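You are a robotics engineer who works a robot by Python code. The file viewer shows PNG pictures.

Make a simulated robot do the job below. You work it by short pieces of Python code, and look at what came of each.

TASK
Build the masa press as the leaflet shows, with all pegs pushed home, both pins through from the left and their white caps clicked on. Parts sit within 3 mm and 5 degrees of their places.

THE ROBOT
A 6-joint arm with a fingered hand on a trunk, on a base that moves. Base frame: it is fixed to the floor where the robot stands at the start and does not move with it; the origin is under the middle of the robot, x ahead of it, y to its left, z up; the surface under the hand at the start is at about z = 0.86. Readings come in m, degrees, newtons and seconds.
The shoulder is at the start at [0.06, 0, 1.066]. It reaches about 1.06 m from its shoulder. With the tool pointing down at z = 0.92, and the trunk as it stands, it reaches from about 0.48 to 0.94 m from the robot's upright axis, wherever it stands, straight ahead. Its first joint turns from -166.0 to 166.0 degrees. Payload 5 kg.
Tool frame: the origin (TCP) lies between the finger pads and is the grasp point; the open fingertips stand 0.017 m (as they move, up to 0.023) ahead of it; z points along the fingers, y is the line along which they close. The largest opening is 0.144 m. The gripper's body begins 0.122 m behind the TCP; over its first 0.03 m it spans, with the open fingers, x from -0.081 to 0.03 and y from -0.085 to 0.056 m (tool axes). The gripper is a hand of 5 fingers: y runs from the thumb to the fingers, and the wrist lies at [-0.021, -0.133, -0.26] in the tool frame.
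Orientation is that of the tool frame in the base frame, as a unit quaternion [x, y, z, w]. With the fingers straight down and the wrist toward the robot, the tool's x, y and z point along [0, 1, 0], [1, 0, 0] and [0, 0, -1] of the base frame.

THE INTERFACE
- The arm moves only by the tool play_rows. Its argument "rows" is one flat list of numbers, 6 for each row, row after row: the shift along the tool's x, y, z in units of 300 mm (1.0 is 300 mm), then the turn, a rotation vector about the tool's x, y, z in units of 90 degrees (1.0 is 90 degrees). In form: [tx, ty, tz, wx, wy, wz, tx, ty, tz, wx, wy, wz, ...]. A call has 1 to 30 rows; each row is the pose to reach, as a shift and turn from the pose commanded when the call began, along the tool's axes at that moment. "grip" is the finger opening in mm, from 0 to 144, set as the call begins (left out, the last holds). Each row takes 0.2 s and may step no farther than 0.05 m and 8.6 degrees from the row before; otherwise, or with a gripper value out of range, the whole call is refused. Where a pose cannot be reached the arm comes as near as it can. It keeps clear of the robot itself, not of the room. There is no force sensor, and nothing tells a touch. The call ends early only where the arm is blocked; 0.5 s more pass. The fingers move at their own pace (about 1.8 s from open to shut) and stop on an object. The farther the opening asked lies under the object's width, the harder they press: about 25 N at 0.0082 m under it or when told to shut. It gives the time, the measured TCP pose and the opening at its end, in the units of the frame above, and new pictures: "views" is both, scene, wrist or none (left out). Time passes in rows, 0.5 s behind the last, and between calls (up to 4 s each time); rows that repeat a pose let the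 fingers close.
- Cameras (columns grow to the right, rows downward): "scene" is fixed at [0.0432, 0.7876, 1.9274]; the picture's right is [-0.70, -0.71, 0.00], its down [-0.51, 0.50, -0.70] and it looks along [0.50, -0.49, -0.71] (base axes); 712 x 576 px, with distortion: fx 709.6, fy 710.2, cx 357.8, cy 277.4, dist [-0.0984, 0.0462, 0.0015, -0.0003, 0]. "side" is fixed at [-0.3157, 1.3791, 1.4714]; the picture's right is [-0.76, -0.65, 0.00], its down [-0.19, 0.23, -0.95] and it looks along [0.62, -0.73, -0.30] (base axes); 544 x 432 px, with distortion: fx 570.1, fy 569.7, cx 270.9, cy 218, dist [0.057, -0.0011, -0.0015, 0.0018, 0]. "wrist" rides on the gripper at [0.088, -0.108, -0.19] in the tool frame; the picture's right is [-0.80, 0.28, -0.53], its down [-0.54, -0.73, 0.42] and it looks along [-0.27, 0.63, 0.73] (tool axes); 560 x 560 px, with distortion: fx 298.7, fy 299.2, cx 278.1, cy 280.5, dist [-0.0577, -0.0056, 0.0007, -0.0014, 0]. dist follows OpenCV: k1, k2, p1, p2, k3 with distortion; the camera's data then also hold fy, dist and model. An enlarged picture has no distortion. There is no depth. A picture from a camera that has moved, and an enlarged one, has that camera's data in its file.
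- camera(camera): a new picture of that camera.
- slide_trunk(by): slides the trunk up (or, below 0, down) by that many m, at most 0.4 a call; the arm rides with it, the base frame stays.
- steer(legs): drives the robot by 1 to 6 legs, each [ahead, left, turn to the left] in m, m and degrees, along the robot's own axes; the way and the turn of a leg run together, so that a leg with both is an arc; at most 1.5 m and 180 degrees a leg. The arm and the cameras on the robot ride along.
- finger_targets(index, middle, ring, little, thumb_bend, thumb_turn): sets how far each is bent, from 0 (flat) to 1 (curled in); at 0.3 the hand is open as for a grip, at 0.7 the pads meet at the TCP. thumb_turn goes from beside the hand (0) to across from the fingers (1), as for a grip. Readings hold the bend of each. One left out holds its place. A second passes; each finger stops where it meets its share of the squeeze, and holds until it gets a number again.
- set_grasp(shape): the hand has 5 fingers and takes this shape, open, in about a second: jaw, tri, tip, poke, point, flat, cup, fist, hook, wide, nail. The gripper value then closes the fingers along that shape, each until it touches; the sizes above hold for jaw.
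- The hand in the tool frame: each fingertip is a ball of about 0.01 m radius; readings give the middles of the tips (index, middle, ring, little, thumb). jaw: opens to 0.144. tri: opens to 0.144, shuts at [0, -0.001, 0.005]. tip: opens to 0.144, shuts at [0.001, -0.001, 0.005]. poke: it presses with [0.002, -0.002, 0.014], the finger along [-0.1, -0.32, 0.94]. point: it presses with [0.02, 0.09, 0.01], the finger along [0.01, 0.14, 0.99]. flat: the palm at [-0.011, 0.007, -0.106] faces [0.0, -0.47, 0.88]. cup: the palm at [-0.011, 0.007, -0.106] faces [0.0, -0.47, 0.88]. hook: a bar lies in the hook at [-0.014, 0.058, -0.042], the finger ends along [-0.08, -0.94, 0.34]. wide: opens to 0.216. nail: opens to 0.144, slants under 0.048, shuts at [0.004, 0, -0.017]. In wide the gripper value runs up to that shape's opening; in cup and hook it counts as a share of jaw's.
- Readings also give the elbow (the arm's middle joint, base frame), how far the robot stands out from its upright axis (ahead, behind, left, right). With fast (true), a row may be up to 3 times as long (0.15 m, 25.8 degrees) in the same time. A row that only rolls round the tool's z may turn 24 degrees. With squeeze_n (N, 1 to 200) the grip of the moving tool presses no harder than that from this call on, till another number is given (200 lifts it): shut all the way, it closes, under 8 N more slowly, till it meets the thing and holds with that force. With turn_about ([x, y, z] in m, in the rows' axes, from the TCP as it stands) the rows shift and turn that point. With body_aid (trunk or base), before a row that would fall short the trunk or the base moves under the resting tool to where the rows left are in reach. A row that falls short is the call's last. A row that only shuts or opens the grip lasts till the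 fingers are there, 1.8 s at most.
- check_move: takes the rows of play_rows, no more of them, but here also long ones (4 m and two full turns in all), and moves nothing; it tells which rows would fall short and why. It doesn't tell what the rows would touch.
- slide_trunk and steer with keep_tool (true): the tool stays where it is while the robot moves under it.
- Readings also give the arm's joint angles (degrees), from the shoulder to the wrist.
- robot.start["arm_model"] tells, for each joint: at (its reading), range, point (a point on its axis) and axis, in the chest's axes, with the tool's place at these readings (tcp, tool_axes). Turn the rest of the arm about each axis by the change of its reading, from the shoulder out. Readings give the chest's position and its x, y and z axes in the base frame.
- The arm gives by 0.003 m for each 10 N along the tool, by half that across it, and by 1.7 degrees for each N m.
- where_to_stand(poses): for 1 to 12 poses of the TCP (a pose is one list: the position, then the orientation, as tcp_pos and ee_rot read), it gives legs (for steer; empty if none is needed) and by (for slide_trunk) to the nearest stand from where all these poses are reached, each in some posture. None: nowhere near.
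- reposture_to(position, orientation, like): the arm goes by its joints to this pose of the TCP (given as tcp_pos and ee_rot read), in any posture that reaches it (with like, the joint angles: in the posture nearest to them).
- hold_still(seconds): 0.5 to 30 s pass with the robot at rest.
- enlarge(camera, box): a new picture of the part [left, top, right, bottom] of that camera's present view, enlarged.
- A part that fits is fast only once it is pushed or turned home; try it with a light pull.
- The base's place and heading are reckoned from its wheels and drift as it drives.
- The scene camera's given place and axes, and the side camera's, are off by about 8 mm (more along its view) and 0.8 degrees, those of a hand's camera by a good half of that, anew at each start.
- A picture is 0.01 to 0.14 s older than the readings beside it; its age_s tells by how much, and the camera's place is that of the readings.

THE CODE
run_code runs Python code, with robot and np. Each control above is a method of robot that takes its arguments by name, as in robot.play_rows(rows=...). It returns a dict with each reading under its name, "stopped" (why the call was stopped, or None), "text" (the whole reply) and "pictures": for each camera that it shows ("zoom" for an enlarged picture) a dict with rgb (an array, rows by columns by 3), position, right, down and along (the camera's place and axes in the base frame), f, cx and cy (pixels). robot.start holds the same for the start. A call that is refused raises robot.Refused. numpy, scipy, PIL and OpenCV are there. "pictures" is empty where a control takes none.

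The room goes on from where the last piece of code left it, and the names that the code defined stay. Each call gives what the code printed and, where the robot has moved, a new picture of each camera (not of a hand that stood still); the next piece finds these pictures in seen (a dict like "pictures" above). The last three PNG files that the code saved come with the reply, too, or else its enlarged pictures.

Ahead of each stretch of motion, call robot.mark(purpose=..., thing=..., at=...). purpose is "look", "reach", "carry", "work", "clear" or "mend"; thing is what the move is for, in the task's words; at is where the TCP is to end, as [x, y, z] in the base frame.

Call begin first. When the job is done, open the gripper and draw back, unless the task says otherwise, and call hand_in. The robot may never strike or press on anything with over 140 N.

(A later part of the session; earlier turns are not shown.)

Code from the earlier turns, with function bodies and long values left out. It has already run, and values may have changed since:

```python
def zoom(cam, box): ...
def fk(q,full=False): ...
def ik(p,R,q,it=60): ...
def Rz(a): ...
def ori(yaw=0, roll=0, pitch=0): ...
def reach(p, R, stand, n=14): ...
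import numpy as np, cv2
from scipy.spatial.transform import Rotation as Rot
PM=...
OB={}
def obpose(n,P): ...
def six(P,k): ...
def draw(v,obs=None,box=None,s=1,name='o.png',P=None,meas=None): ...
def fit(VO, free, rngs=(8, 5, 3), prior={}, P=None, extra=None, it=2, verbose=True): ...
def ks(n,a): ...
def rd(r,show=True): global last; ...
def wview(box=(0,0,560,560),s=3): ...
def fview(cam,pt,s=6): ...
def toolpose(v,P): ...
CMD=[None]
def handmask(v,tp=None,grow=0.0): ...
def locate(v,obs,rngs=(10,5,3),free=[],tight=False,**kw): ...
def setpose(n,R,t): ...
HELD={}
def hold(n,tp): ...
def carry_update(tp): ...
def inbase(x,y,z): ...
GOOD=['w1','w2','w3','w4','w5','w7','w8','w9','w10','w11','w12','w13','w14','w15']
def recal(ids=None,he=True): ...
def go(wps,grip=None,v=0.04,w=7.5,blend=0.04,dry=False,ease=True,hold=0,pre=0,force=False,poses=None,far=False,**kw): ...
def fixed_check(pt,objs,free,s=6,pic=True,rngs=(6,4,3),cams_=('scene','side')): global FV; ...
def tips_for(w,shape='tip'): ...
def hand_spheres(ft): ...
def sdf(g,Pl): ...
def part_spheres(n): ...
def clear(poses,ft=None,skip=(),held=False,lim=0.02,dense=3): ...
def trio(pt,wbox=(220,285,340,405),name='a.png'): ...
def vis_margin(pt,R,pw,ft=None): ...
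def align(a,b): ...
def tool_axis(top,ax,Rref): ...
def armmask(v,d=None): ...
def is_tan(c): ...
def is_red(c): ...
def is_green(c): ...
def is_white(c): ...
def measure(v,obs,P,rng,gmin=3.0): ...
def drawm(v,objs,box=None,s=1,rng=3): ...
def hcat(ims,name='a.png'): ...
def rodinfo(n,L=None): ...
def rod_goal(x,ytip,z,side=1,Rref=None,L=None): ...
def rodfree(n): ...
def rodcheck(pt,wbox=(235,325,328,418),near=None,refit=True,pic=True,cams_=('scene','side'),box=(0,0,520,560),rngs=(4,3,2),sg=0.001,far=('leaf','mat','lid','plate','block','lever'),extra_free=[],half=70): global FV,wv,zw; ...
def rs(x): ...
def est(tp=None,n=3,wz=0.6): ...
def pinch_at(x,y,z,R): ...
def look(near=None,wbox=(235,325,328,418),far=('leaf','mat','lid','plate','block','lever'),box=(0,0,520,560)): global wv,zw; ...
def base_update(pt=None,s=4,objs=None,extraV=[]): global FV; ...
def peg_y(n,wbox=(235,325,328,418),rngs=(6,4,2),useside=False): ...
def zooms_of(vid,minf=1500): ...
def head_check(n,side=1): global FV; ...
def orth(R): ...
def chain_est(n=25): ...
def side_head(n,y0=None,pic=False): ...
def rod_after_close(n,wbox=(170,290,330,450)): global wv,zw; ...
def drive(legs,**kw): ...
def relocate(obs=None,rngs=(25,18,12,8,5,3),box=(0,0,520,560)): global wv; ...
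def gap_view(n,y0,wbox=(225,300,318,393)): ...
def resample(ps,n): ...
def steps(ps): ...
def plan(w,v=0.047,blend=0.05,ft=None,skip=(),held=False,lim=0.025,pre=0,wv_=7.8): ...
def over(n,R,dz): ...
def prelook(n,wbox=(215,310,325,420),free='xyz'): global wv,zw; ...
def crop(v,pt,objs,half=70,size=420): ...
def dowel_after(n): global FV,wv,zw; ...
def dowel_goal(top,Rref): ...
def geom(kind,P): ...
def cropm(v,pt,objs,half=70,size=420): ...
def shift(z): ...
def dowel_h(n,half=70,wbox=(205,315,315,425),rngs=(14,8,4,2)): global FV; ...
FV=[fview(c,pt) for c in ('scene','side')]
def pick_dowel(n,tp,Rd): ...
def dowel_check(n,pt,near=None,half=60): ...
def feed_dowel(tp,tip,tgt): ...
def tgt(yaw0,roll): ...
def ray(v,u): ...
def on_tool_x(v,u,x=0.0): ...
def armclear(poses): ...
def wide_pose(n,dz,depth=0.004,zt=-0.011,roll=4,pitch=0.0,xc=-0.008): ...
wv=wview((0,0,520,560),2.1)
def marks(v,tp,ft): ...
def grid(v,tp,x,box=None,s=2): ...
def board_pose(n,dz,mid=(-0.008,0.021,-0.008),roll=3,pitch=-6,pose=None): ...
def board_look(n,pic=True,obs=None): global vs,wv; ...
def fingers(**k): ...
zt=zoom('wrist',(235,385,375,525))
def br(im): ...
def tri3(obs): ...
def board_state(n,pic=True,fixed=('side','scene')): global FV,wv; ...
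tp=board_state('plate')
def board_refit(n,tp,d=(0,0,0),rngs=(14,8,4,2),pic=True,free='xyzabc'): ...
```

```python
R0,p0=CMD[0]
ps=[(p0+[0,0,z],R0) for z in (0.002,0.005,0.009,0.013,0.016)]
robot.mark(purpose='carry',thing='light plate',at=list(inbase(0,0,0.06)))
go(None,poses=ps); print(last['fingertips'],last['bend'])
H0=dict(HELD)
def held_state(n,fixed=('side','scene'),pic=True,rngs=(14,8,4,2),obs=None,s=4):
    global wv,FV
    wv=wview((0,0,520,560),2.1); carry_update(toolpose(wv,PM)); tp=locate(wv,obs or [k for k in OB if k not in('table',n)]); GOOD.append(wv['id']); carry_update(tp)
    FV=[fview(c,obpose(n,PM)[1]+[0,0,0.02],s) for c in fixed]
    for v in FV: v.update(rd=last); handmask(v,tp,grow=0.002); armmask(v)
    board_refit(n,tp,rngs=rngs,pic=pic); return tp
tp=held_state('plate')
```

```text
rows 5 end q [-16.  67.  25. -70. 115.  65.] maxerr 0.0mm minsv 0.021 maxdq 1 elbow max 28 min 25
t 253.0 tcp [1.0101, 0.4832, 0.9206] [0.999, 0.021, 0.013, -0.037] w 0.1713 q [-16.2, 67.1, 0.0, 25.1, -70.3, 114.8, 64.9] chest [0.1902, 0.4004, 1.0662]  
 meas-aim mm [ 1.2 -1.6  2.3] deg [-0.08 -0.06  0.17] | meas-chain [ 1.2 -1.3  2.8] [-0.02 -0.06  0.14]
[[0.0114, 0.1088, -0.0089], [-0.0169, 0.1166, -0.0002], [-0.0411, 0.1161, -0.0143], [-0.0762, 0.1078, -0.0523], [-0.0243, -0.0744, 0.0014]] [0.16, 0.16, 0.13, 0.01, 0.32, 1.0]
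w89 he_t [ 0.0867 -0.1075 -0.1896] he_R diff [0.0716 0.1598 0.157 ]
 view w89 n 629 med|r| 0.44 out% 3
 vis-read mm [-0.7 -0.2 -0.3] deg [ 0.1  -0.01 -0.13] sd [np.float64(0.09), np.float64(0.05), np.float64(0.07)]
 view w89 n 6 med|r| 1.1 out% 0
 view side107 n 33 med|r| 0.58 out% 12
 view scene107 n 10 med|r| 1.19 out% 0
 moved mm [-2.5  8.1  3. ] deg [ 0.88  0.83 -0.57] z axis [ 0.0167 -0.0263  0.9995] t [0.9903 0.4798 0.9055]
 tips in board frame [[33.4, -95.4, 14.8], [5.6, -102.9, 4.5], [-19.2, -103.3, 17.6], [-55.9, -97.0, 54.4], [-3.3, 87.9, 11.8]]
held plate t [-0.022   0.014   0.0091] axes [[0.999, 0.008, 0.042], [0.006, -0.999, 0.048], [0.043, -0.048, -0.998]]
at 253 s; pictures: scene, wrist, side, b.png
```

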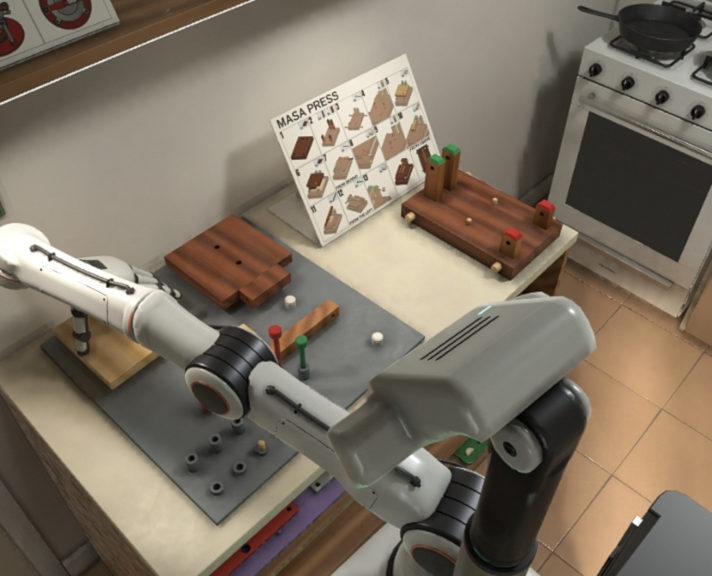

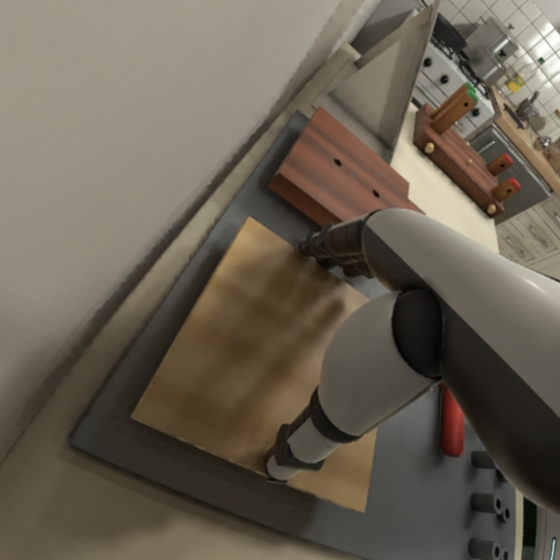

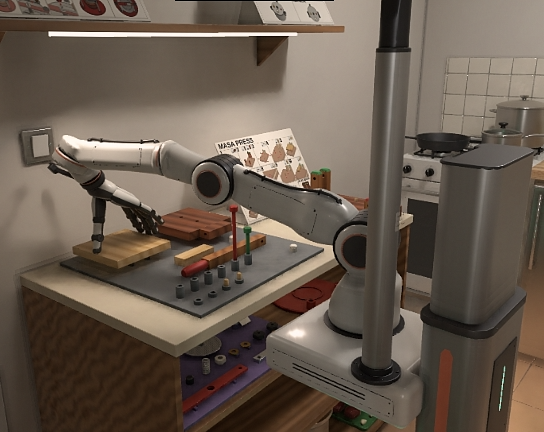

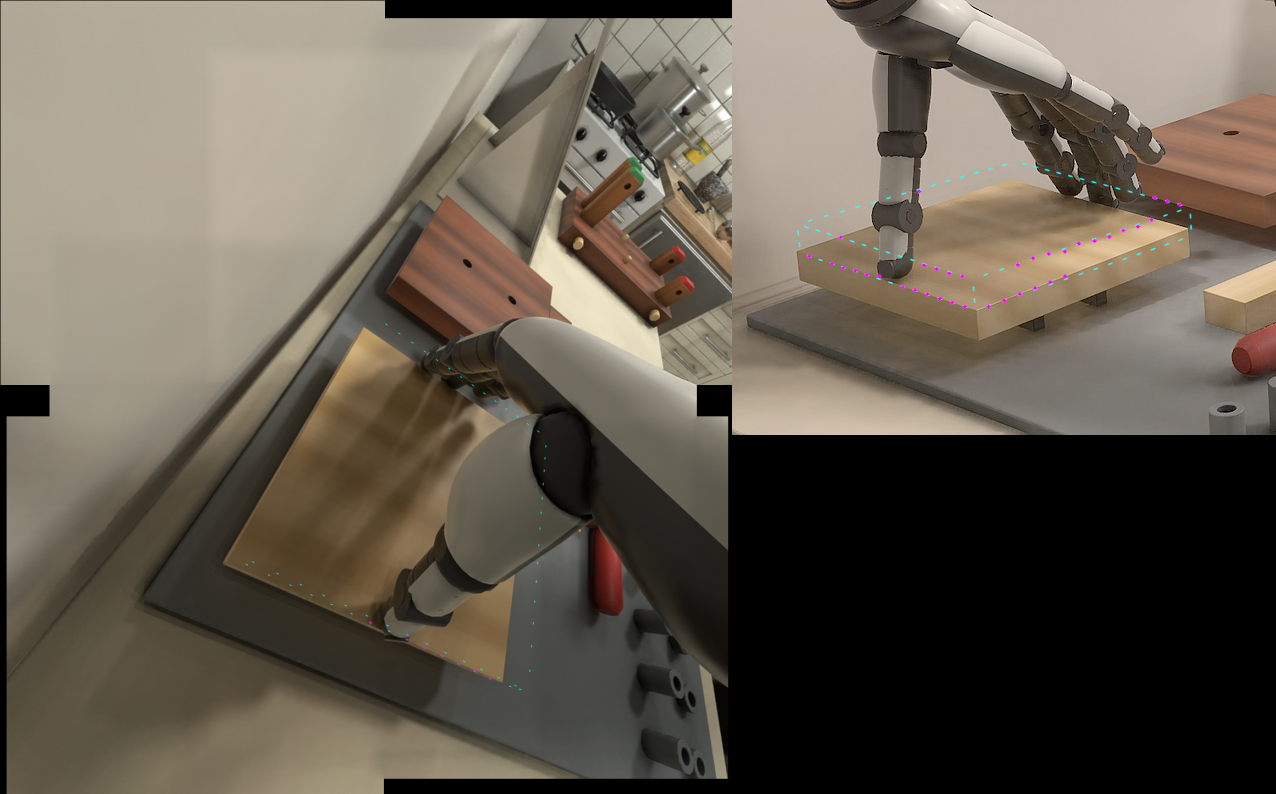

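```python
HELD.clear()
setpose('plate',Rz(3.0),np.array([0.992,0.479,0.8878]))
fit([(v,['plate']) for v in [wv]+FV],ks('plate','xyc'),rngs=(20,12,7,4,2)); R,t=obpose('plate',PM); print(t,np.degrees(np.arctan2(R[1,0],R[0,0])))
hcat([br(drawm(v,['plate'])) for v in FV],'b.png')
for pit in (45,):
  for nm,p,ys in [('plate',np.array([1.01,0.555,0.895]),(0.6,0.7,0.8,0.9)),('lid',np.array([1.01,0.29,0.895]),(0.3,0.4,0.5,0.6,0.7)),('base',inbase(0.02,0.075,0.07),(-0.1,0.0,0.1,0.2,0.3,0.4))]:
    for cz in (1.065,0.95):
      for sy in ys:
        print(nm,pit,cz,sy,reach(p,ori(-87,0,pit),(0.19,sy,0,cz)))
```

```text
view w89 n 17 med|r| 0.49 out% 0
 view side107 n 77 med|r| 0.18 out% 0
 view scene107 n 38 med|r| 0.34 out% 0
[0.9919 0.4813 0.8878] 3.908487347899084
plate 45 1.065 0.6 (array([ -18.,   85.,   22., -123.,  127.,   63.]), np.float64(0.0), np.float64(0.017), np.float64(0.017))
plate 45 1.065 0.7 (array([ -10.,   74.,   42., -117.,  114.,   79.]), np.float64(0.0), np.float64(0.052), np.float64(0.052))
plate 45 1.065 0.8 (array([  -3.,   70.,   48., -116.,  104.,   86.]), np.float64(0.0), np.float64(0.062), np.float64(0.062))
plate 45 1.065 0.9 (array([   5.,   71.,   47., -115.,   94.,   89.]), np.float64(0.0), np.float64(0.062), np.float64(0.062))
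plate 45 0.95 0.6 (array([ -18.,   73.,   26., -126.,  129.,   55.]), np.float64(0.0), np.float64(0.026), np.float64(0.026))
plate 45 0.95 0.7 (array([ -10.,   64.,   44., -119.,  116.,   70.]), np.float64(0.0), np.float64(0.055), np.float64(0.055))
plate 45 0.95 0.8 (array([  -3.,   61.,   50., -116.,  105.,   77.]), np.float64(0.0), np.float64(0.065), np.float64(0.065))
plate 45 0.95 0.9 (array([   5.,   61.,   49., -114.,   95.,   80.]), np.float64(0.0), np.float64(0.064), np.float64(0.064))
lid 45 1.065 0.3 (array([ -20.,   95.,    2., -129.,  134.,   50.]), np.float64(0.0087), np.float64(0.003), np.float64(0.003))
lid 45 1.065 0.4 (array([ -13.,   76.,   38., -118.,  118.,   75.]), np.float64(0.0), np.float64(0.045), np.float64(0.045))
lid 45 1.065 0.5 (array([  -5.,   71.,   47., -116.,  107.,   84.]), np.float64(0.0), np.float64(0.06), np.float64(0.06))
lid 45 1.065 0.6 (array([   3.,   70.,   48., -115.,   98.,   88.]), np.float64(0.0), np.float64(0.064), np.float64(0.064))
lid 45 1.065 0.7 (array([  10.,   74.,   42., -115.,   89.,   89.]), np.float64(0.0), np.float64(0.055), np.float64(0.055))
lid 45 0.95 0.3 (array([ -20.,   86.,    2., -134.,  137.,   39.]), np.float64(0.0054), np.float64(0.003), np.float64(0.003))
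lid 45 0.95 0.4 (array([ -13.,   66.,   40., -121.,  120.,   66.]), np.float64(0.0), np.float64(0.048), np.float64(0.048))
lid 45 0.95 0.5 (array([  -5.,   61.,   49., -117.,  109.,   75.]), np.float64(0.0), np.float64(0.062), np.float64(0.062))
lid 45 0.95 0.6 (array([   3.,   61.,   50., -115.,   99.,   79.]), np.float64(0.0), np.float64(0.066), np.float64(0.066))
lid 45 0.95 0.7 (array([  10.,   64.,   44., -113.,   89.,   80.]), np.float64(0.0), np.float64(0.058), np.float64(0.058))
base 45 1.065 -0.1 (array([ -19.,   34.,  113., -109.,  113.,  111.]), np.float64(0.0), np.float64(0.124), np.float64(0.07))
base 45 1.065 0.0 (array([  -8.,   32.,  117., -114.,  103.,  117.]), np.float64(0.0), np.float64(0.132), np.float64(0.066))
base 45 1.065 0.1 (array([   5.,   31.,  118., -121.,   95.,  120.]), np.float64(0.0), np.float64(0.135), np.float64(0.062))
base 45 1.065 0.2 (array([  17.,   33.,  114., -128.,   87.,  123.]), np.float64(0.0), np.float64(0.13), np.float64(0.056))
base 45 1.065 0.3 (array([  27.,   37.,  107., -133.,   78.,  124.]), np.float64(0.0), np.float64(0.12), np.float64(0.048))
base 45 1.065 0.4 (array([  36.,   43.,   96., -135.,   69.,  124.]), np.float64(0.0), np.float64(0.109), np.float64(0.038))
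base 45 0.95 -0.1 (array([ -19.,   21.,  112., -113.,  119.,   95.]), np.float64(0.0), np.float64(0.121), np.float64(0.073))
base 45 0.95 0.0 (array([  -8.,   18.,  117., -115.,  106.,  101.]), np.float64(0.0), np.float64(0.13), np.float64(0.071))
base 45 0.95 0.1 (array([   5.,   17.,  118., -118.,   95.,  106.]), np.float64(0.0), np.float64(0.132), np.float64(0.067))
base 45 0.95 0.2 (array([  17.,   20.,  114., -122.,   83.,  110.]), np.float64(0.0), np.float64(0.126), np.float64(0.062))
base 45 0.95 0.3 (array([  27.,   25.,  107., -125.,   73.,  112.]), np.float64(0.0), np.float64(0.114), np.float64(0.055))
base 45 0.95 0.4 (array([  36.,   32.,   95., -126.,   64.,  113.]), np.float64(0.0), np.float64(0.101), np.float64(0.045))
at 253 s; pictures: b.png
```

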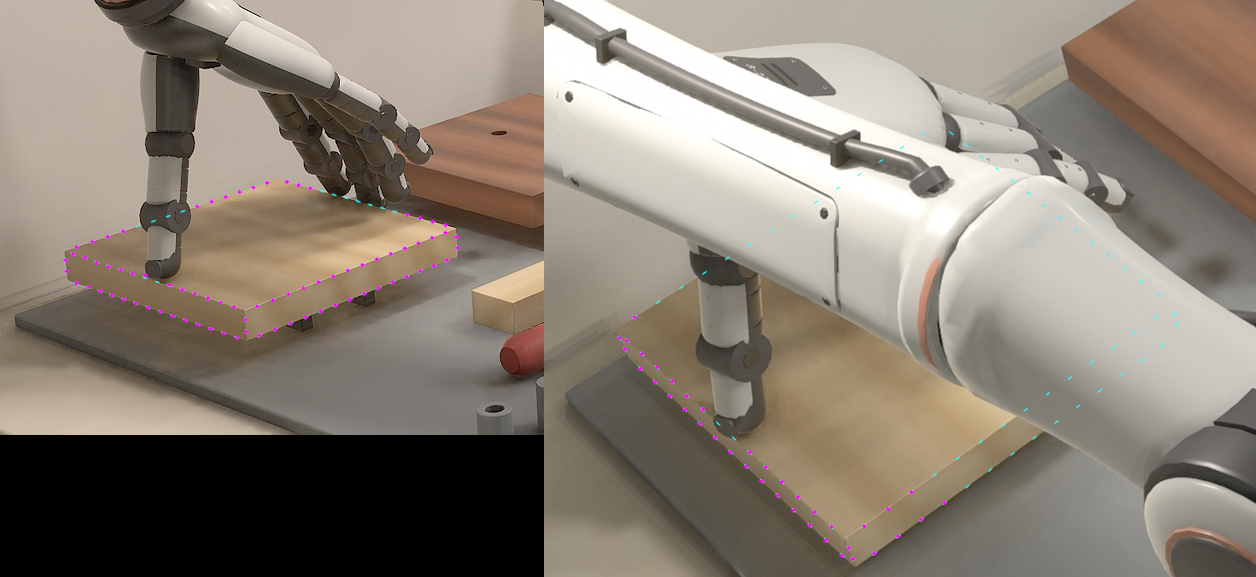

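```python
R0,p0=CMD[0]
Re=ori(-86.5,0,45)
w=[(p0+[-0.01,-0.005,0.045],R0),(np.array([0.975,0.38,1.01]),ori(-86.5,0,20)),(np.array([0.97,0.26,1.0]),Re)]
ps=plan(w,blend=0.04,lim=0.04,skip=('plate',)); print(armclear(ps))
```

```text
n 9 maxstep 39.0 7.6 | rows 9 end q [ -12.   54.   63. -117.  114.   80.] maxerr 0.0mm minsv 0.024 maxdq 7 elbow max 63 min 27
  [(21.7, 'lid', 'thumbtip', 8)]
{}
at 253 s; pictures: none, as the robot has not moved
```

```python
w[-1]=(np.array([0.97,0.26,1.02]),Re)
ps=plan(w,blend=0.04,lim=0.04,skip=('plate',))
robot.mark(purpose='mend',thing='light plate',at=[1.01,0.555,0.895])
go(None,poses=ps)
fingers(index=0.95,middle=0.95,ring=0.95,little=0.95,thumb_bend=0.6)
x,y,h=last['robot x, y, heading']; dx,dy=0.19-x,0.79-y; c,s=np.cos(np.radians(h)),np.sin(np.radians(h))
r=drive([[c*dx+s*dy,-s*dx+c*dy,0]]); print(last['fingertips'],last['bend'])
tp=relocate()
print(tp[1]); hcat([cv2.resize(draw(wv,list(OB),name=None),None,fx=0.8,fy=0.8,interpolation=cv2.INTER_AREA)])
```

```text
n 9 maxstep 39.0 7.6 | rows 9 end q [ -12.   52.   63. -117.  115.   78.] maxerr 0.0mm minsv 0.024 maxdq 7 elbow max 63 min 27
  []
rows 9 end q [ -12.   52.   63. -117.  115.   78.] maxerr 0.0mm minsv 0.024 maxdq 7 elbow max 63 min 27
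t 255.3 tcp [0.9656, 0.2479, 1.0232] [0.924, 0.024, 0.013, 0.382] w 0.1599 q [-11.6, 51.8, 0.0, 63.2, -117.0, 114.0, 78.6] chest [0.1903, 0.4003, 1.0662]  
 meas-aim mm [ 0.8 -1.5 -1. ] deg [ 0.09 -0.3   0.4 ] | meas-chain [ 0.6 -1.1 -0.4] [ 0.14 -0.29  0.35]
t 256.5 tcp [0.9657, 0.2492, 1.0235] [0.924, 0.024, 0.012, 0.381] w 0.0904 q [-11.6, 51.9, 0.0, 63.0, -117.1, 114.2, 78.5] chest [0.1903, 0.4003, 1.0662]  
[[0.0157, 0.052, 0.0096], [-0.0161, 0.0621, 0.0142], [-0.0471, 0.0698, 0.0038], [-0.0797, 0.0811, -0.0289], [-0.0185, -0.0483, 0.005]] [0.44, 0.39, 0.36, 0.26, 0.36, 1.0] 0.0904
t 259.5 tcp [0.9636, 0.6234, 1.0222] [0.924, 0.019, 0.01, 0.382] w 0.0247 q [-11.6, 52.0, 0.0, 62.9, -117.1, 114.1, 78.4] chest [0.1895, 0.7829, 1.0654]  
[0.1844, 0.7843, -1.6]
[[0.0057, -0.0224, -0.0289], [-0.0129, -0.0195, -0.0221], [-0.0326, -0.0318, -0.0445], [-0.05, -0.0166, -0.0376], [-0.0151, -0.0328, 0.0027]] [0.83, 0.81, 0.86, 0.8, 0.6, 1.0]
w90 he_t [ 0.0888 -0.1066 -0.1893] he_R diff [0.1819 0.0527 0.0563]
 view w90 n 800 med|r| 1.0 out% 13
 vis-read mm [2.  6.7 2.8] deg [ 0.4  -0.13  0.13]
he [ 5.4 -3.1 -5.5] [-0.44  0.63 -0.4 ] rms mm [0.64 0.9  0.46] deg [0.07 0.09 0.08]
s3 [ 7.6 -0.5 -4.1] [ 0.03 -0.01  0.72]
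s4 [11.9  3.7 -3.7] [ 0.09 -0.06  0.92]
[0.9657 0.6406 1.0209]
at 259 s; pictures: scene, wrist, side, a.png
```

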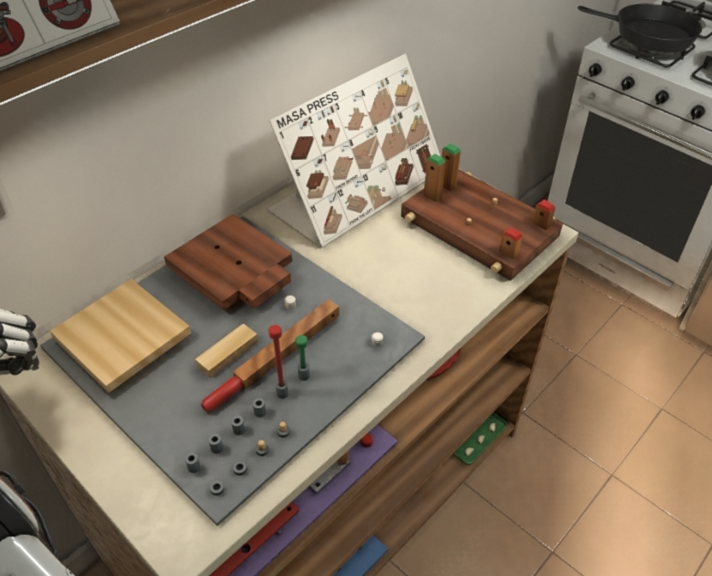

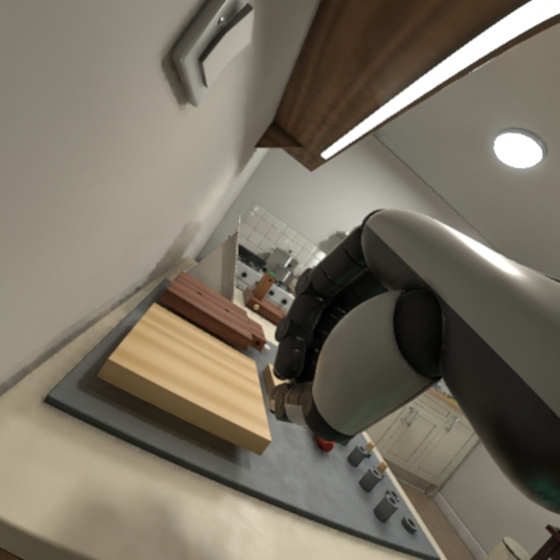

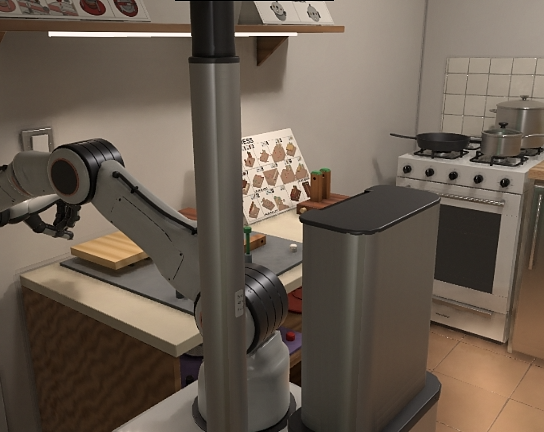

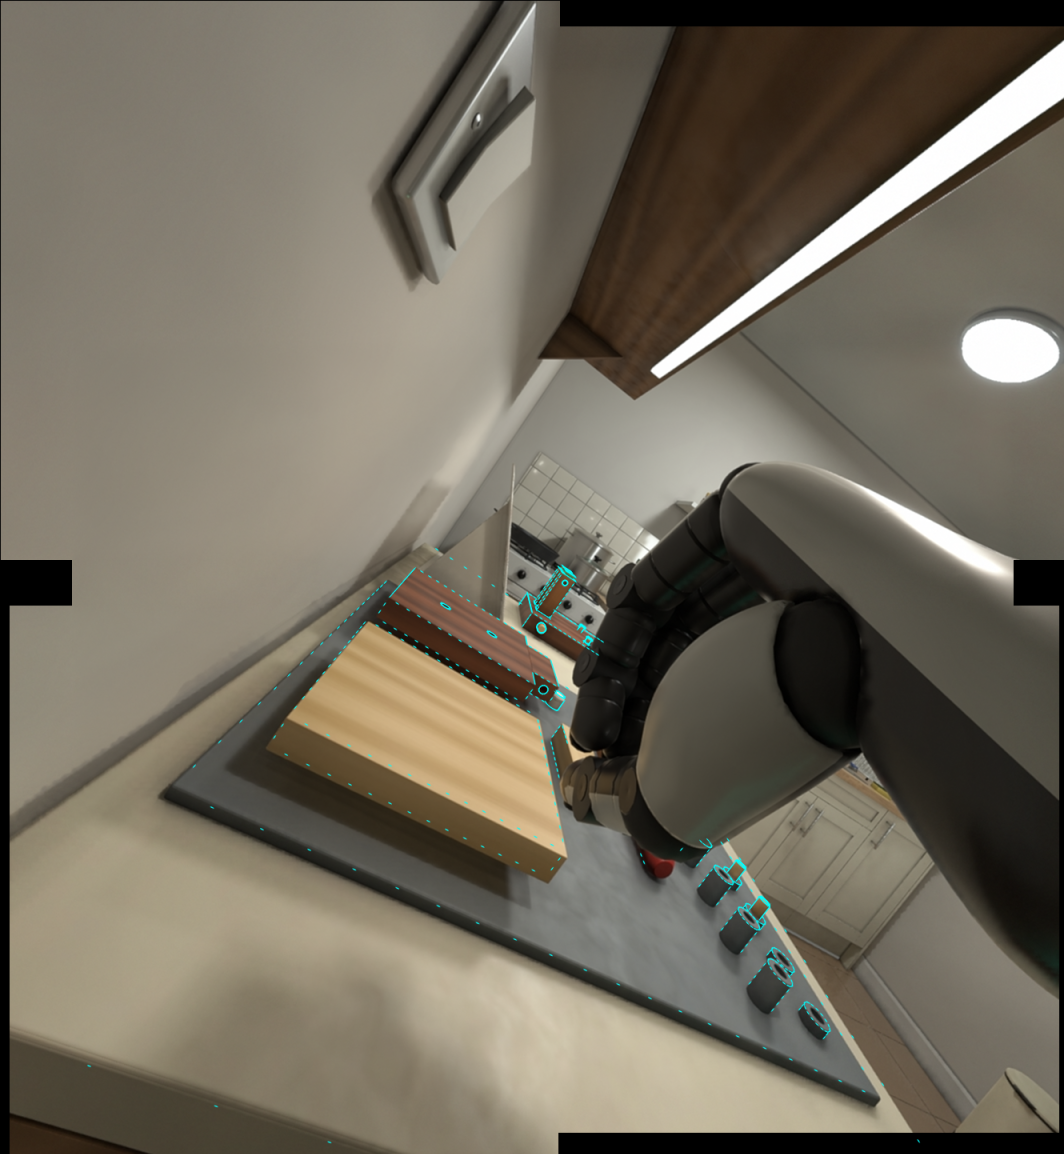

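```python
for a in 'xyzabc': PM[wv['id']+'.'+a]=0.
pr={k:(0,0.004 if k[-1] in 'xyz' else 0.006) for k in ks(wv['id'],'xyzabc')}
OBS=[k for k in OB if k not in('plate',)]
fit([(wv,OBS)],ks(wv['id'],'xyzabc'),rngs=(14,8,5,3),prior=pr); print(six(PM,wv['id'])); recal(he=False)
vsc=fview('scene',obpose('plate',PM)[1],4); vsc['mask']=np.zeros(vsc['rgb'].shape[:2],np.uint8)
PM['plate.y']+=0.006
fit([(wv,['plate']),(vsc,['plate'])],ks('plate','xyc'),rngs=(20,12,7,4,2)); R,t=obpose('plate',PM); print(t,np.degrees(np.arctan2(R[1,0],R[0,0])))
tp=toolpose(wv,PM)
zs=fview('side',tp[1]+tp[0]@np.array([-0.02,0.0,-0.04]),6); im,uv=marks(zs,tp,last['fingertips'])
hcat([cv2.resize(br(im),None,fx=1.5,fy=1.5,interpolation=cv2.INTER_CUBIC),drawm(vsc,['plate'])],'b.png')
```

```text
view w90 n 737 med|r| 0.47 out% 7
[-0.0006  0.0007 -0.0017  0.0009  0.0022  0.0018]
he [ 5.4 -3.1 -5.5] [-0.44  0.63 -0.4 ] rms mm [0.64 0.9  0.46] deg [0.06 0.09 0.08]
s3 [ 7.6 -0.5 -4. ] [ 0.03 -0.01  0.72]
s4 [12.2  2.7 -3.9] [0.03 0.01 1.02]
 view w90 n 74 med|r| 0.64 out% 0
 view scene110 n 90 med|r| 0.18 out% 0
[0.9902 0.4887 0.8878] 3.4193844703803755
at 259 s; pictures: b.png
```

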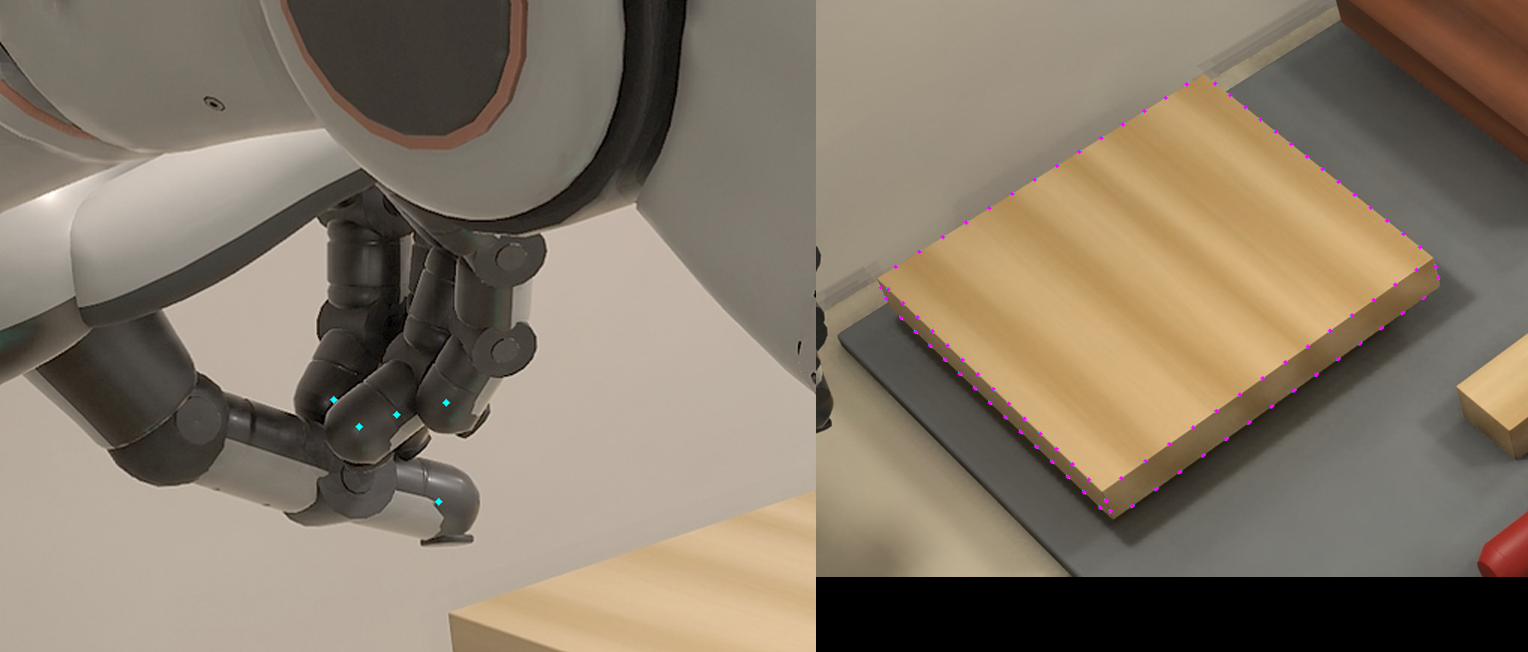

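```python
fingers(index=0.97,middle=0.97,ring=0.97,little=0.97,thumb_bend=0.48)
fingers(thumb_bend=0.78)
def shape_pics():
    global zs,zt,wv
    wv=wview((0,0,520,560),2.1); tp=locate(wv,[k for k in OB if k!='table']); GOOD.append(wv['id'])
    zs=fview('side',tp[1]+tp[0]@np.array([-0.02,0.0,-0.04]),6); im,uv=marks(zs,tp,last['fingertips'])
    zt=zoom('wrist',(245,250,425,430)); zt.update(cam='wrist',id=wv['id'],st=wv['st'],rd=wv['rd']); im2,uv2=marks(zt,tp,last['fingertips'])
    hcat([cv2.resize(br(im),None,fx=1.5,fy=1.5,interpolation=cv2.INTER_CUBIC),br(br(im2))],'b.png'); return tp
tp=shape_pics()
```

```text
t 260.8 tcp [0.9636, 0.6233, 1.0222] [0.924, 0.019, 0.01, 0.382] w 0.0443 q [-11.5, 52.0, 0.0, 62.9, -117.1, 114.1, 78.4] chest [0.1895, 0.7828, 1.0654]  
[[0.005, -0.0252, -0.0459], [-0.0144, -0.028, -0.0467], [-0.0333, -0.0302, -0.0653], [-0.0469, -0.0267, -0.0556], [-0.0191, -0.0499, 0.0014]] [0.88, 0.88, 0.91, 0.86, 0.37, 1.0] 0.0443
t 262.1 tcp [0.9636, 0.6233, 1.0222] [0.924, 0.019, 0.01, 0.382] w 0.0477 q [-11.5, 52.0, 0.0, 62.9, -117.1, 114.1, 78.4] chest [0.1895, 0.7828, 1.0654]  
[[0.0061, -0.0192, -0.0583], [-0.0123, -0.0138, -0.057], [-0.0333, -0.0205, -0.0788], [-0.0471, -0.0259, -0.0691], [-0.0147, -0.0092, 0.0008]] [0.91, 0.9, 0.96, 0.9, 0.42, 1.0] 0.0477
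w91 he_t [ 0.0888 -0.1066 -0.1893] he_R diff [0.187  0.0547 0.0503]
 view w91 n 779 med|r| 0.43 out% 5
 vis-read mm [ 0.  -0.   0.5] deg [0.15 0.03 0.  ] sd [np.float64(0.1), np.float64(0.08), np.float64(0.07)]
at 262 s; pictures: scene, wrist, side, b.png
```

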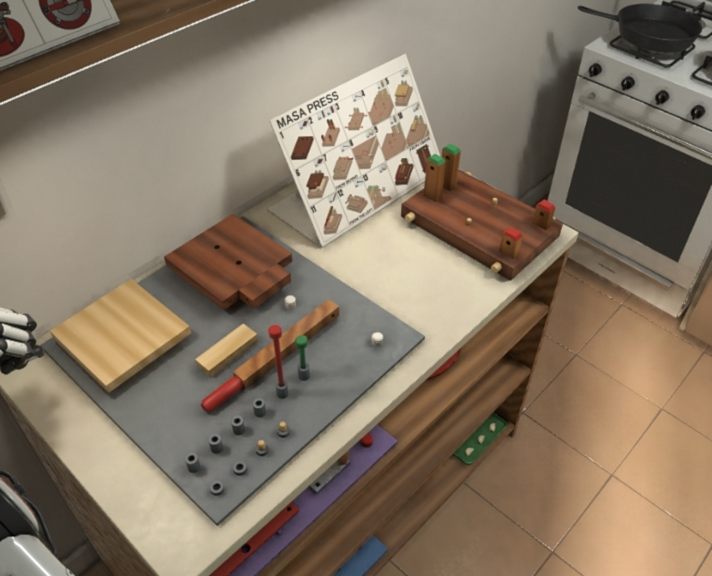

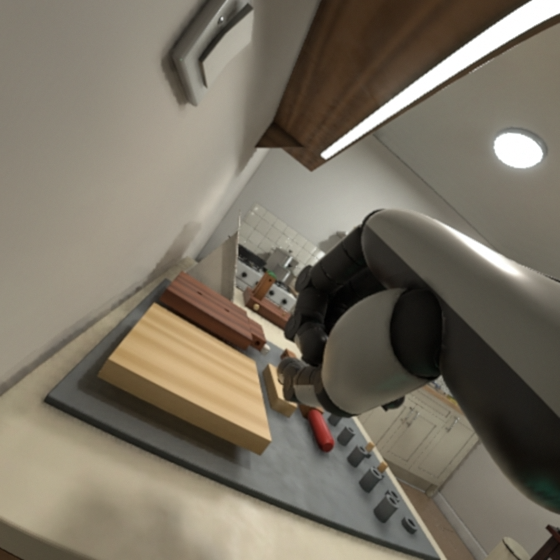

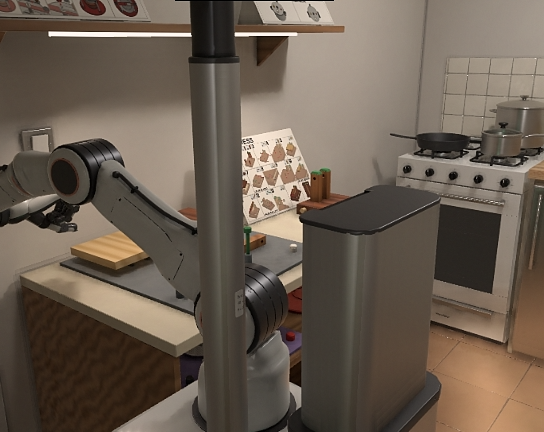

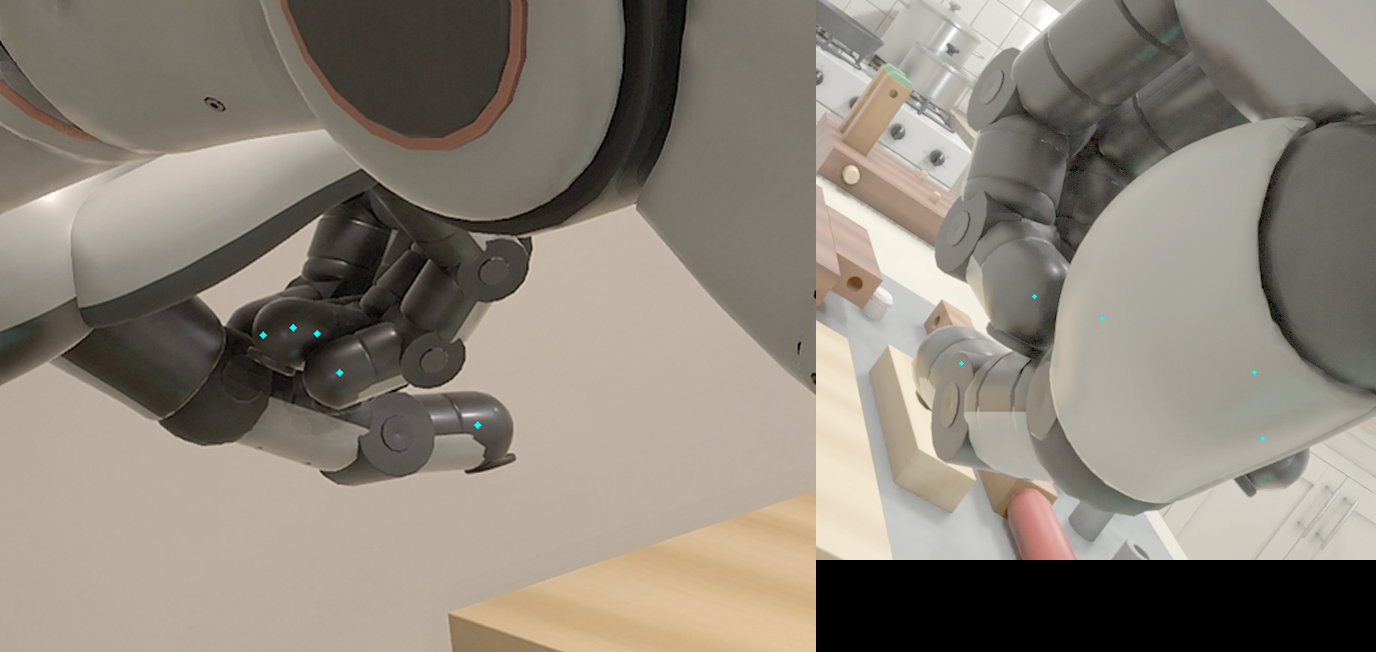

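```python
zc=zoom('scene',(0,290,110,400)); zc['cam']='scene'
im,uv=marks(zc,tp,last['fingertips'])
UF=lambda P:(round((P[1]-P[2])*0.7071,1),round((P[1]+P[2])*0.7071,1))
for nm,v,u,xs in [('idxDIP',zt,(958-816,230),(0.016,0.018,0.020)),('idxPIP',zt,(992-816,85),(0.018,0.020,0.022)),('thIP',zt,(948-816,408),(-0.002,0.0,0.002)),('thIPs',zs,(397/1.5,433/1.5),(-0.024,-0.026,-0.028)),('thMCPs',zs,(245/1.5,375/1.5),(-0.02,-0.024)),('litDIP',zs,(434/1.5,360/1.5),(-0.06,-0.063)),('litPIP',zs,(494/1.5,271/1.5),(-0.068,-0.071))]:
    print(nm,[(on_tool_x(v,u,x).tolist(),UF(on_tool_x(v,u,x))) for x in xs])
print([UF(np.array(f)*1000) for f in last['fingertips']])
hcat([br(im)],'b.png')
```

```text
idxDIP [([16.0, -0.3, -36.5], (np.float64(25.6), np.float64(-26.0))), ([18.0, -3.2, -40.6], (np.float64(26.4), np.float64(-31.0))), ([20.0, -6.1, -44.7], (np.float64(27.3), np.float64(-35.9)))]
idxPIP [([18.0, 46.2, -33.9], (np.float64(56.6), np.float64(8.7))), ([20.0, 42.0, -38.2], (np.float64(56.7), np.float64(2.7))), ([22.0, 37.8, -42.5], (np.float64(56.8), np.float64(-3.3)))]
thIP [([-2.0, -32.1, -21.8], (np.float64(-7.3), np.float64(-38.1))), ([0.0, -33.7, -25.4], (np.float64(-5.9), np.float64(-41.8))), ([2.0, -35.4, -29.1], (np.float64(-4.5), np.float64(-45.6)))]
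thIPs [([-24.0, -25.7, -27.2], (np.float64(1.1), np.float64(-37.4))), ([-26.0, -26.1, -28.6], (np.float64(1.8), np.float64(-38.7))), ([-28.0, -26.4, -30.1], (np.float64(2.6), np.float64(-40.0)))]
thMCPs [([-20.0, -35.5, -74.2], (np.float64(27.4), np.float64(-77.6))), ([-24.0, -36.3, -76.9], (np.float64(28.7), np.float64(-80.0)))]
litDIP [([-60.0, -11.3, -55.5], (np.float64(31.3), np.float64(-47.2))), ([-63.0, -12.0, -57.7], (np.float64(32.3), np.float64(-49.3)))]
litPIP [([-68.0, 15.3, -60.2], (np.float64(53.4), np.float64(-31.7))), ([-71.0, 14.6, -62.4], (np.float64(54.4), np.float64(-33.8)))]
[(np.float64(27.6), np.float64(-54.8)), (np.float64(30.5), np.float64(-50.1)), (np.float64(41.2), np.float64(-70.2)), (np.float64(30.5), np.float64(-67.2)), (np.float64(-7.1), np.float64(-5.9))]
at 262 s; pictures: b.png
```

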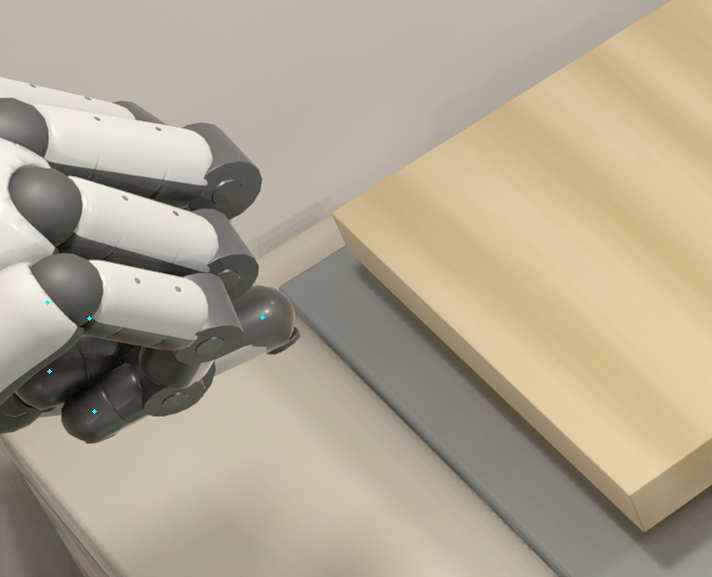

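```python
fingers(index=1.0,middle=1.0,ring=1.0,little=1.0,thumb_bend=0.72)
CMD[0]=est(tp)
def edge_pose(n,depth,h,p=44,T=None,dx=0.0,pose=None,roll=0):
    # thumb ball centre 'depth' inside the left edge, h above the board's underside
    Ro,t=pose or obpose(n,PM); yaw=np.degrees(np.arctan2(Ro[1,0],Ro[0,0])); R=ori(yaw-90,roll,90-p); T=np.array(last['fingertips'][4] if T is None else T)
    return t+Ro@np.array([dx,0.095-depth,h])-R@T,R
g=edge_pose('plate',-0.025,0.004)
w=[(g[0]+[0,0.01,0.04],g[1]),g]
ps=plan(w,v=0.035,blend=0.02,lim=0.04); print(armclear(ps))
```

```text
t 263.4 tcp [0.9636, 0.6233, 1.0222] [0.924, 0.019, 0.01, 0.382] w 0.0524 q [-11.5, 52.0, 0.0, 62.9, -117.1, 114.1, 78.4] chest [0.1895, 0.7828, 1.0654]  
[[0.008, -0.0147, -0.0647], [-0.0126, -0.0124, -0.0792], [-0.0352, -0.0135, -0.0893], [-0.0478, -0.023, -0.0843], [-0.0122, -0.002, -0.002]] [0.93, 0.99, 1.0, 0.95, 0.72, 1.0] 0.0524
 est-vis mm [-0.   0.  -0.1] deg [-0.03  0.    0.  ]
n 6 maxstep 30.0 0.4 | rows 6 end q [  -9.   69.   52. -117.  110.   86.] maxerr 0.0mm minsv 0.067 maxdq 4 elbow max 62 min 52
  [(13.3, 'plate', 'thumbtip', 5), (15.3, 'mat', 'thumbtip', 5), (25.5, 'table', 'thumbtip', 5)]
{}
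at 263 s; pictures: scene, wrist, side
```

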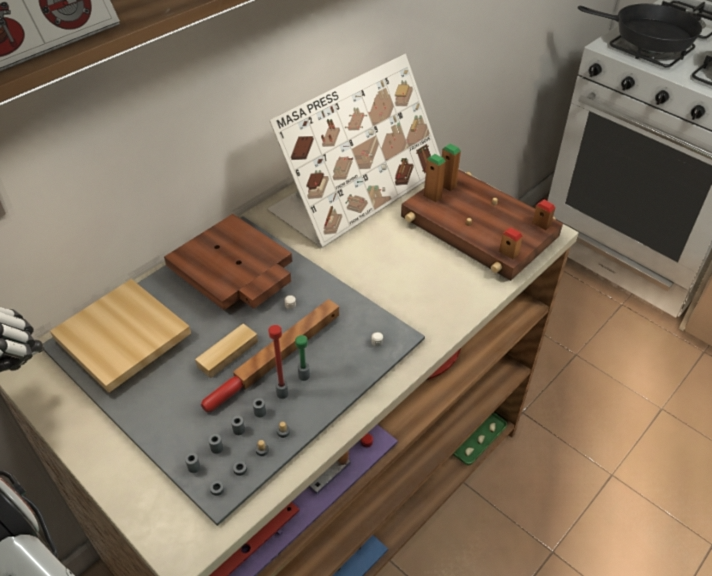

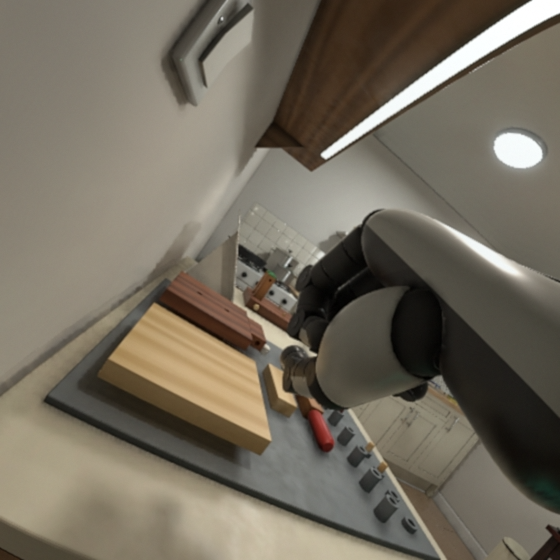

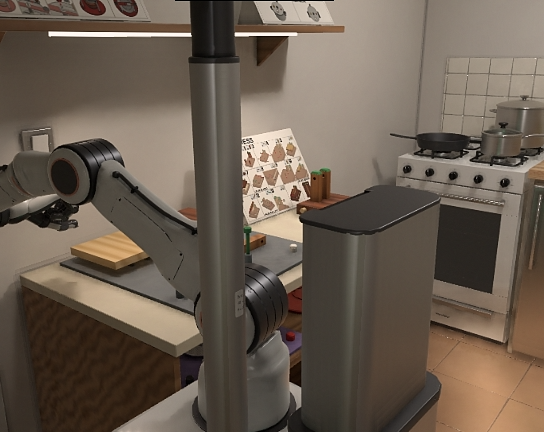

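```python
tp=shape_pics()
zc=zoom('scene',(0,290,110,400)); zc['cam']='scene'; im,uv=marks(zc,tp,last['fingertips']); hcat([br(im)],'a.png')
print([UF(np.array(f)*1000) for f in last['fingertips']])
```

```text
w92 he_t [ 0.0888 -0.1066 -0.1893] he_R diff [0.1826 0.0504 0.0531]
 view w92 n 781 med|r| 0.42 out% 6
 vis-read mm [ 0.1 -0.1  0.4] deg [ 0.15  0.04 -0.01] sd [np.float64(0.1), np.float64(0.08), np.float64(0.07)]
[(np.float64(35.4), np.float64(-56.1)), (np.float64(47.2), np.float64(-64.8)), (np.float64(53.6), np.float64(-72.7)), (np.float64(43.3), np.float64(-75.9)), (np.float64(0.0), np.float64(-2.8))]
at 263 s; pictures: b.png, a.png
```

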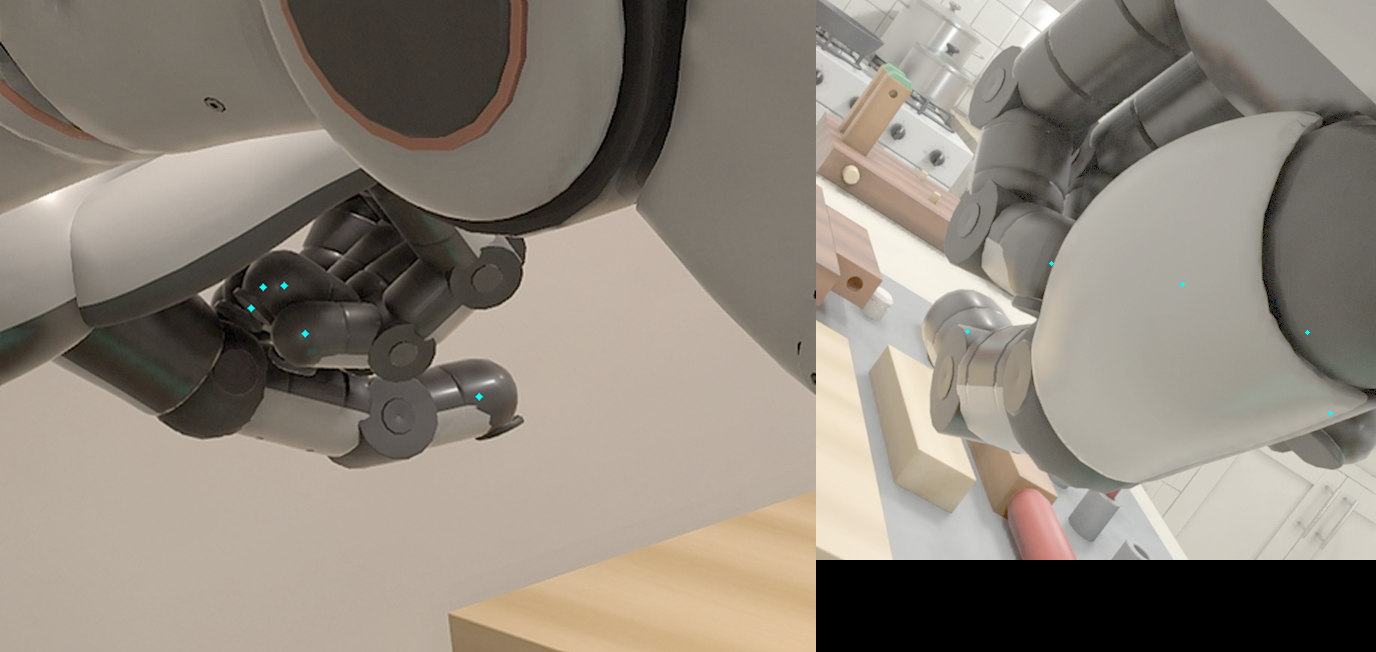

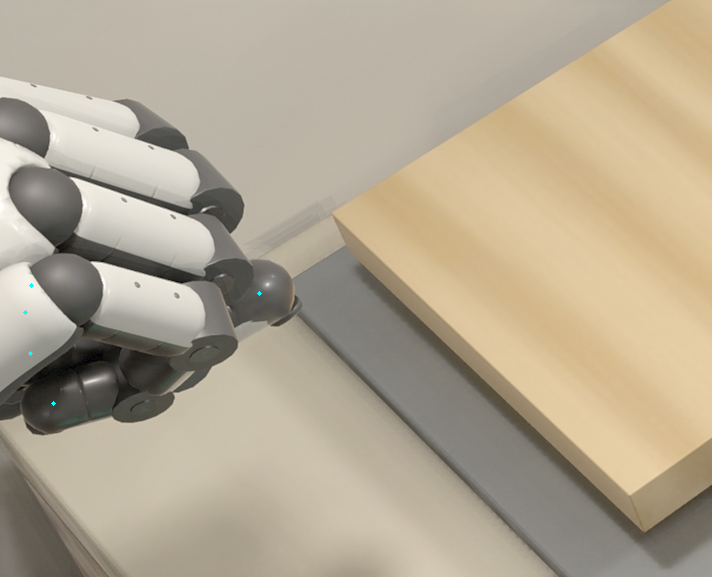

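```python
def reach2(p,R,stand,seeds=((0,50,70,-60,50,-90),(0,50,70,-90,90,-90),(0,50,70,60,-50,90),(0,50,70,-60,60,90),(0,50,70,0,60,-150),(0,50,70,0,60,150),(20,40,90,-100,40,-30))):
    B=Rz(stand[2]); pl=B.T@(np.array(p)-[stand[0],stand[1],stand[3]]); Rl=B.T@R; out=[]
    for s in seeds:
        q=np.radians(np.array(s,float)); p1,R1=fk(q)[:2]; rv=Rot.from_matrix(Rl@R1.T).as_rotvec()
        for u in np.linspace(0,1,9)[1:]: q,e,sv=ik(p1+(pl-p1)*u,Rot.from_rotvec(rv*u).as_matrix()@R1,q,15 if u<1 else 60)
        if e<0.001:
            k=tuple(np.degrees(q).round(0).astype(int).tolist())
            if all(np.abs(np.array(k)-np.array(o[0])).max()>3 for o in out): out.append((k,round(float(sv),3)))
    return out
Ru=ori(93,0,-65)
for nm,p,ys in [('plate',np.array([0.985,0.55,0.912]),(0.4,0.5,0.6,0.785)),('lid',np.array([0.985,0.29,0.912]),(0.2,0.3,0.4,0.5)),('base',inbase(0.0,0.075,0.09),(0.0,0.1,0.2,0.3,0.4,0.5))]:
    for sy in ys: print(nm,sy,reach2(p,Ru,(0.19,sy,0,1.065)))
```

```text
plate 0.4 []
plate 0.5 []
plate 0.6 [((-10, 71, 25, -62, 107, -115), 0.022)]
plate 0.785 [((4, 66, 34, -56, 93, -119), 0.037)]
lid 0.2 []
lid 0.3 []
lid 0.4 [((-5, 66, 33, -59, 100, -114), 0.035)]
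lid 0.5 [((2, 65, 35, -57, 94, -118), 0.039)]
base 0.0 [((4, 17, 111, -52, 64, -93), 0.117), ((4, 17, 111, 162, -64, 121), 0.12)]
base 0.1 [((15, 19, 107, -51, 58, -102), 0.109), ((15, 19, 107, 160, -58, 110), 0.112)]
base 0.2 [((26, 24, 100, -49, 55, -112), 0.103), ((26, 24, 100, 160, -55, 98), 0.104)]
base 0.3 [((34, 31, 89, -45, 54, -123), 0.097), ((34, 31, 89, 163, -54, 86), 0.099)]
base 0.4 [((42, 41, 73, -42, 57, -135), 0.087)]
base 0.5 [((48, 56, 47, -39, 66, -150), 0.058)]
at 263 s; pictures: none, as the robot has not moved
```

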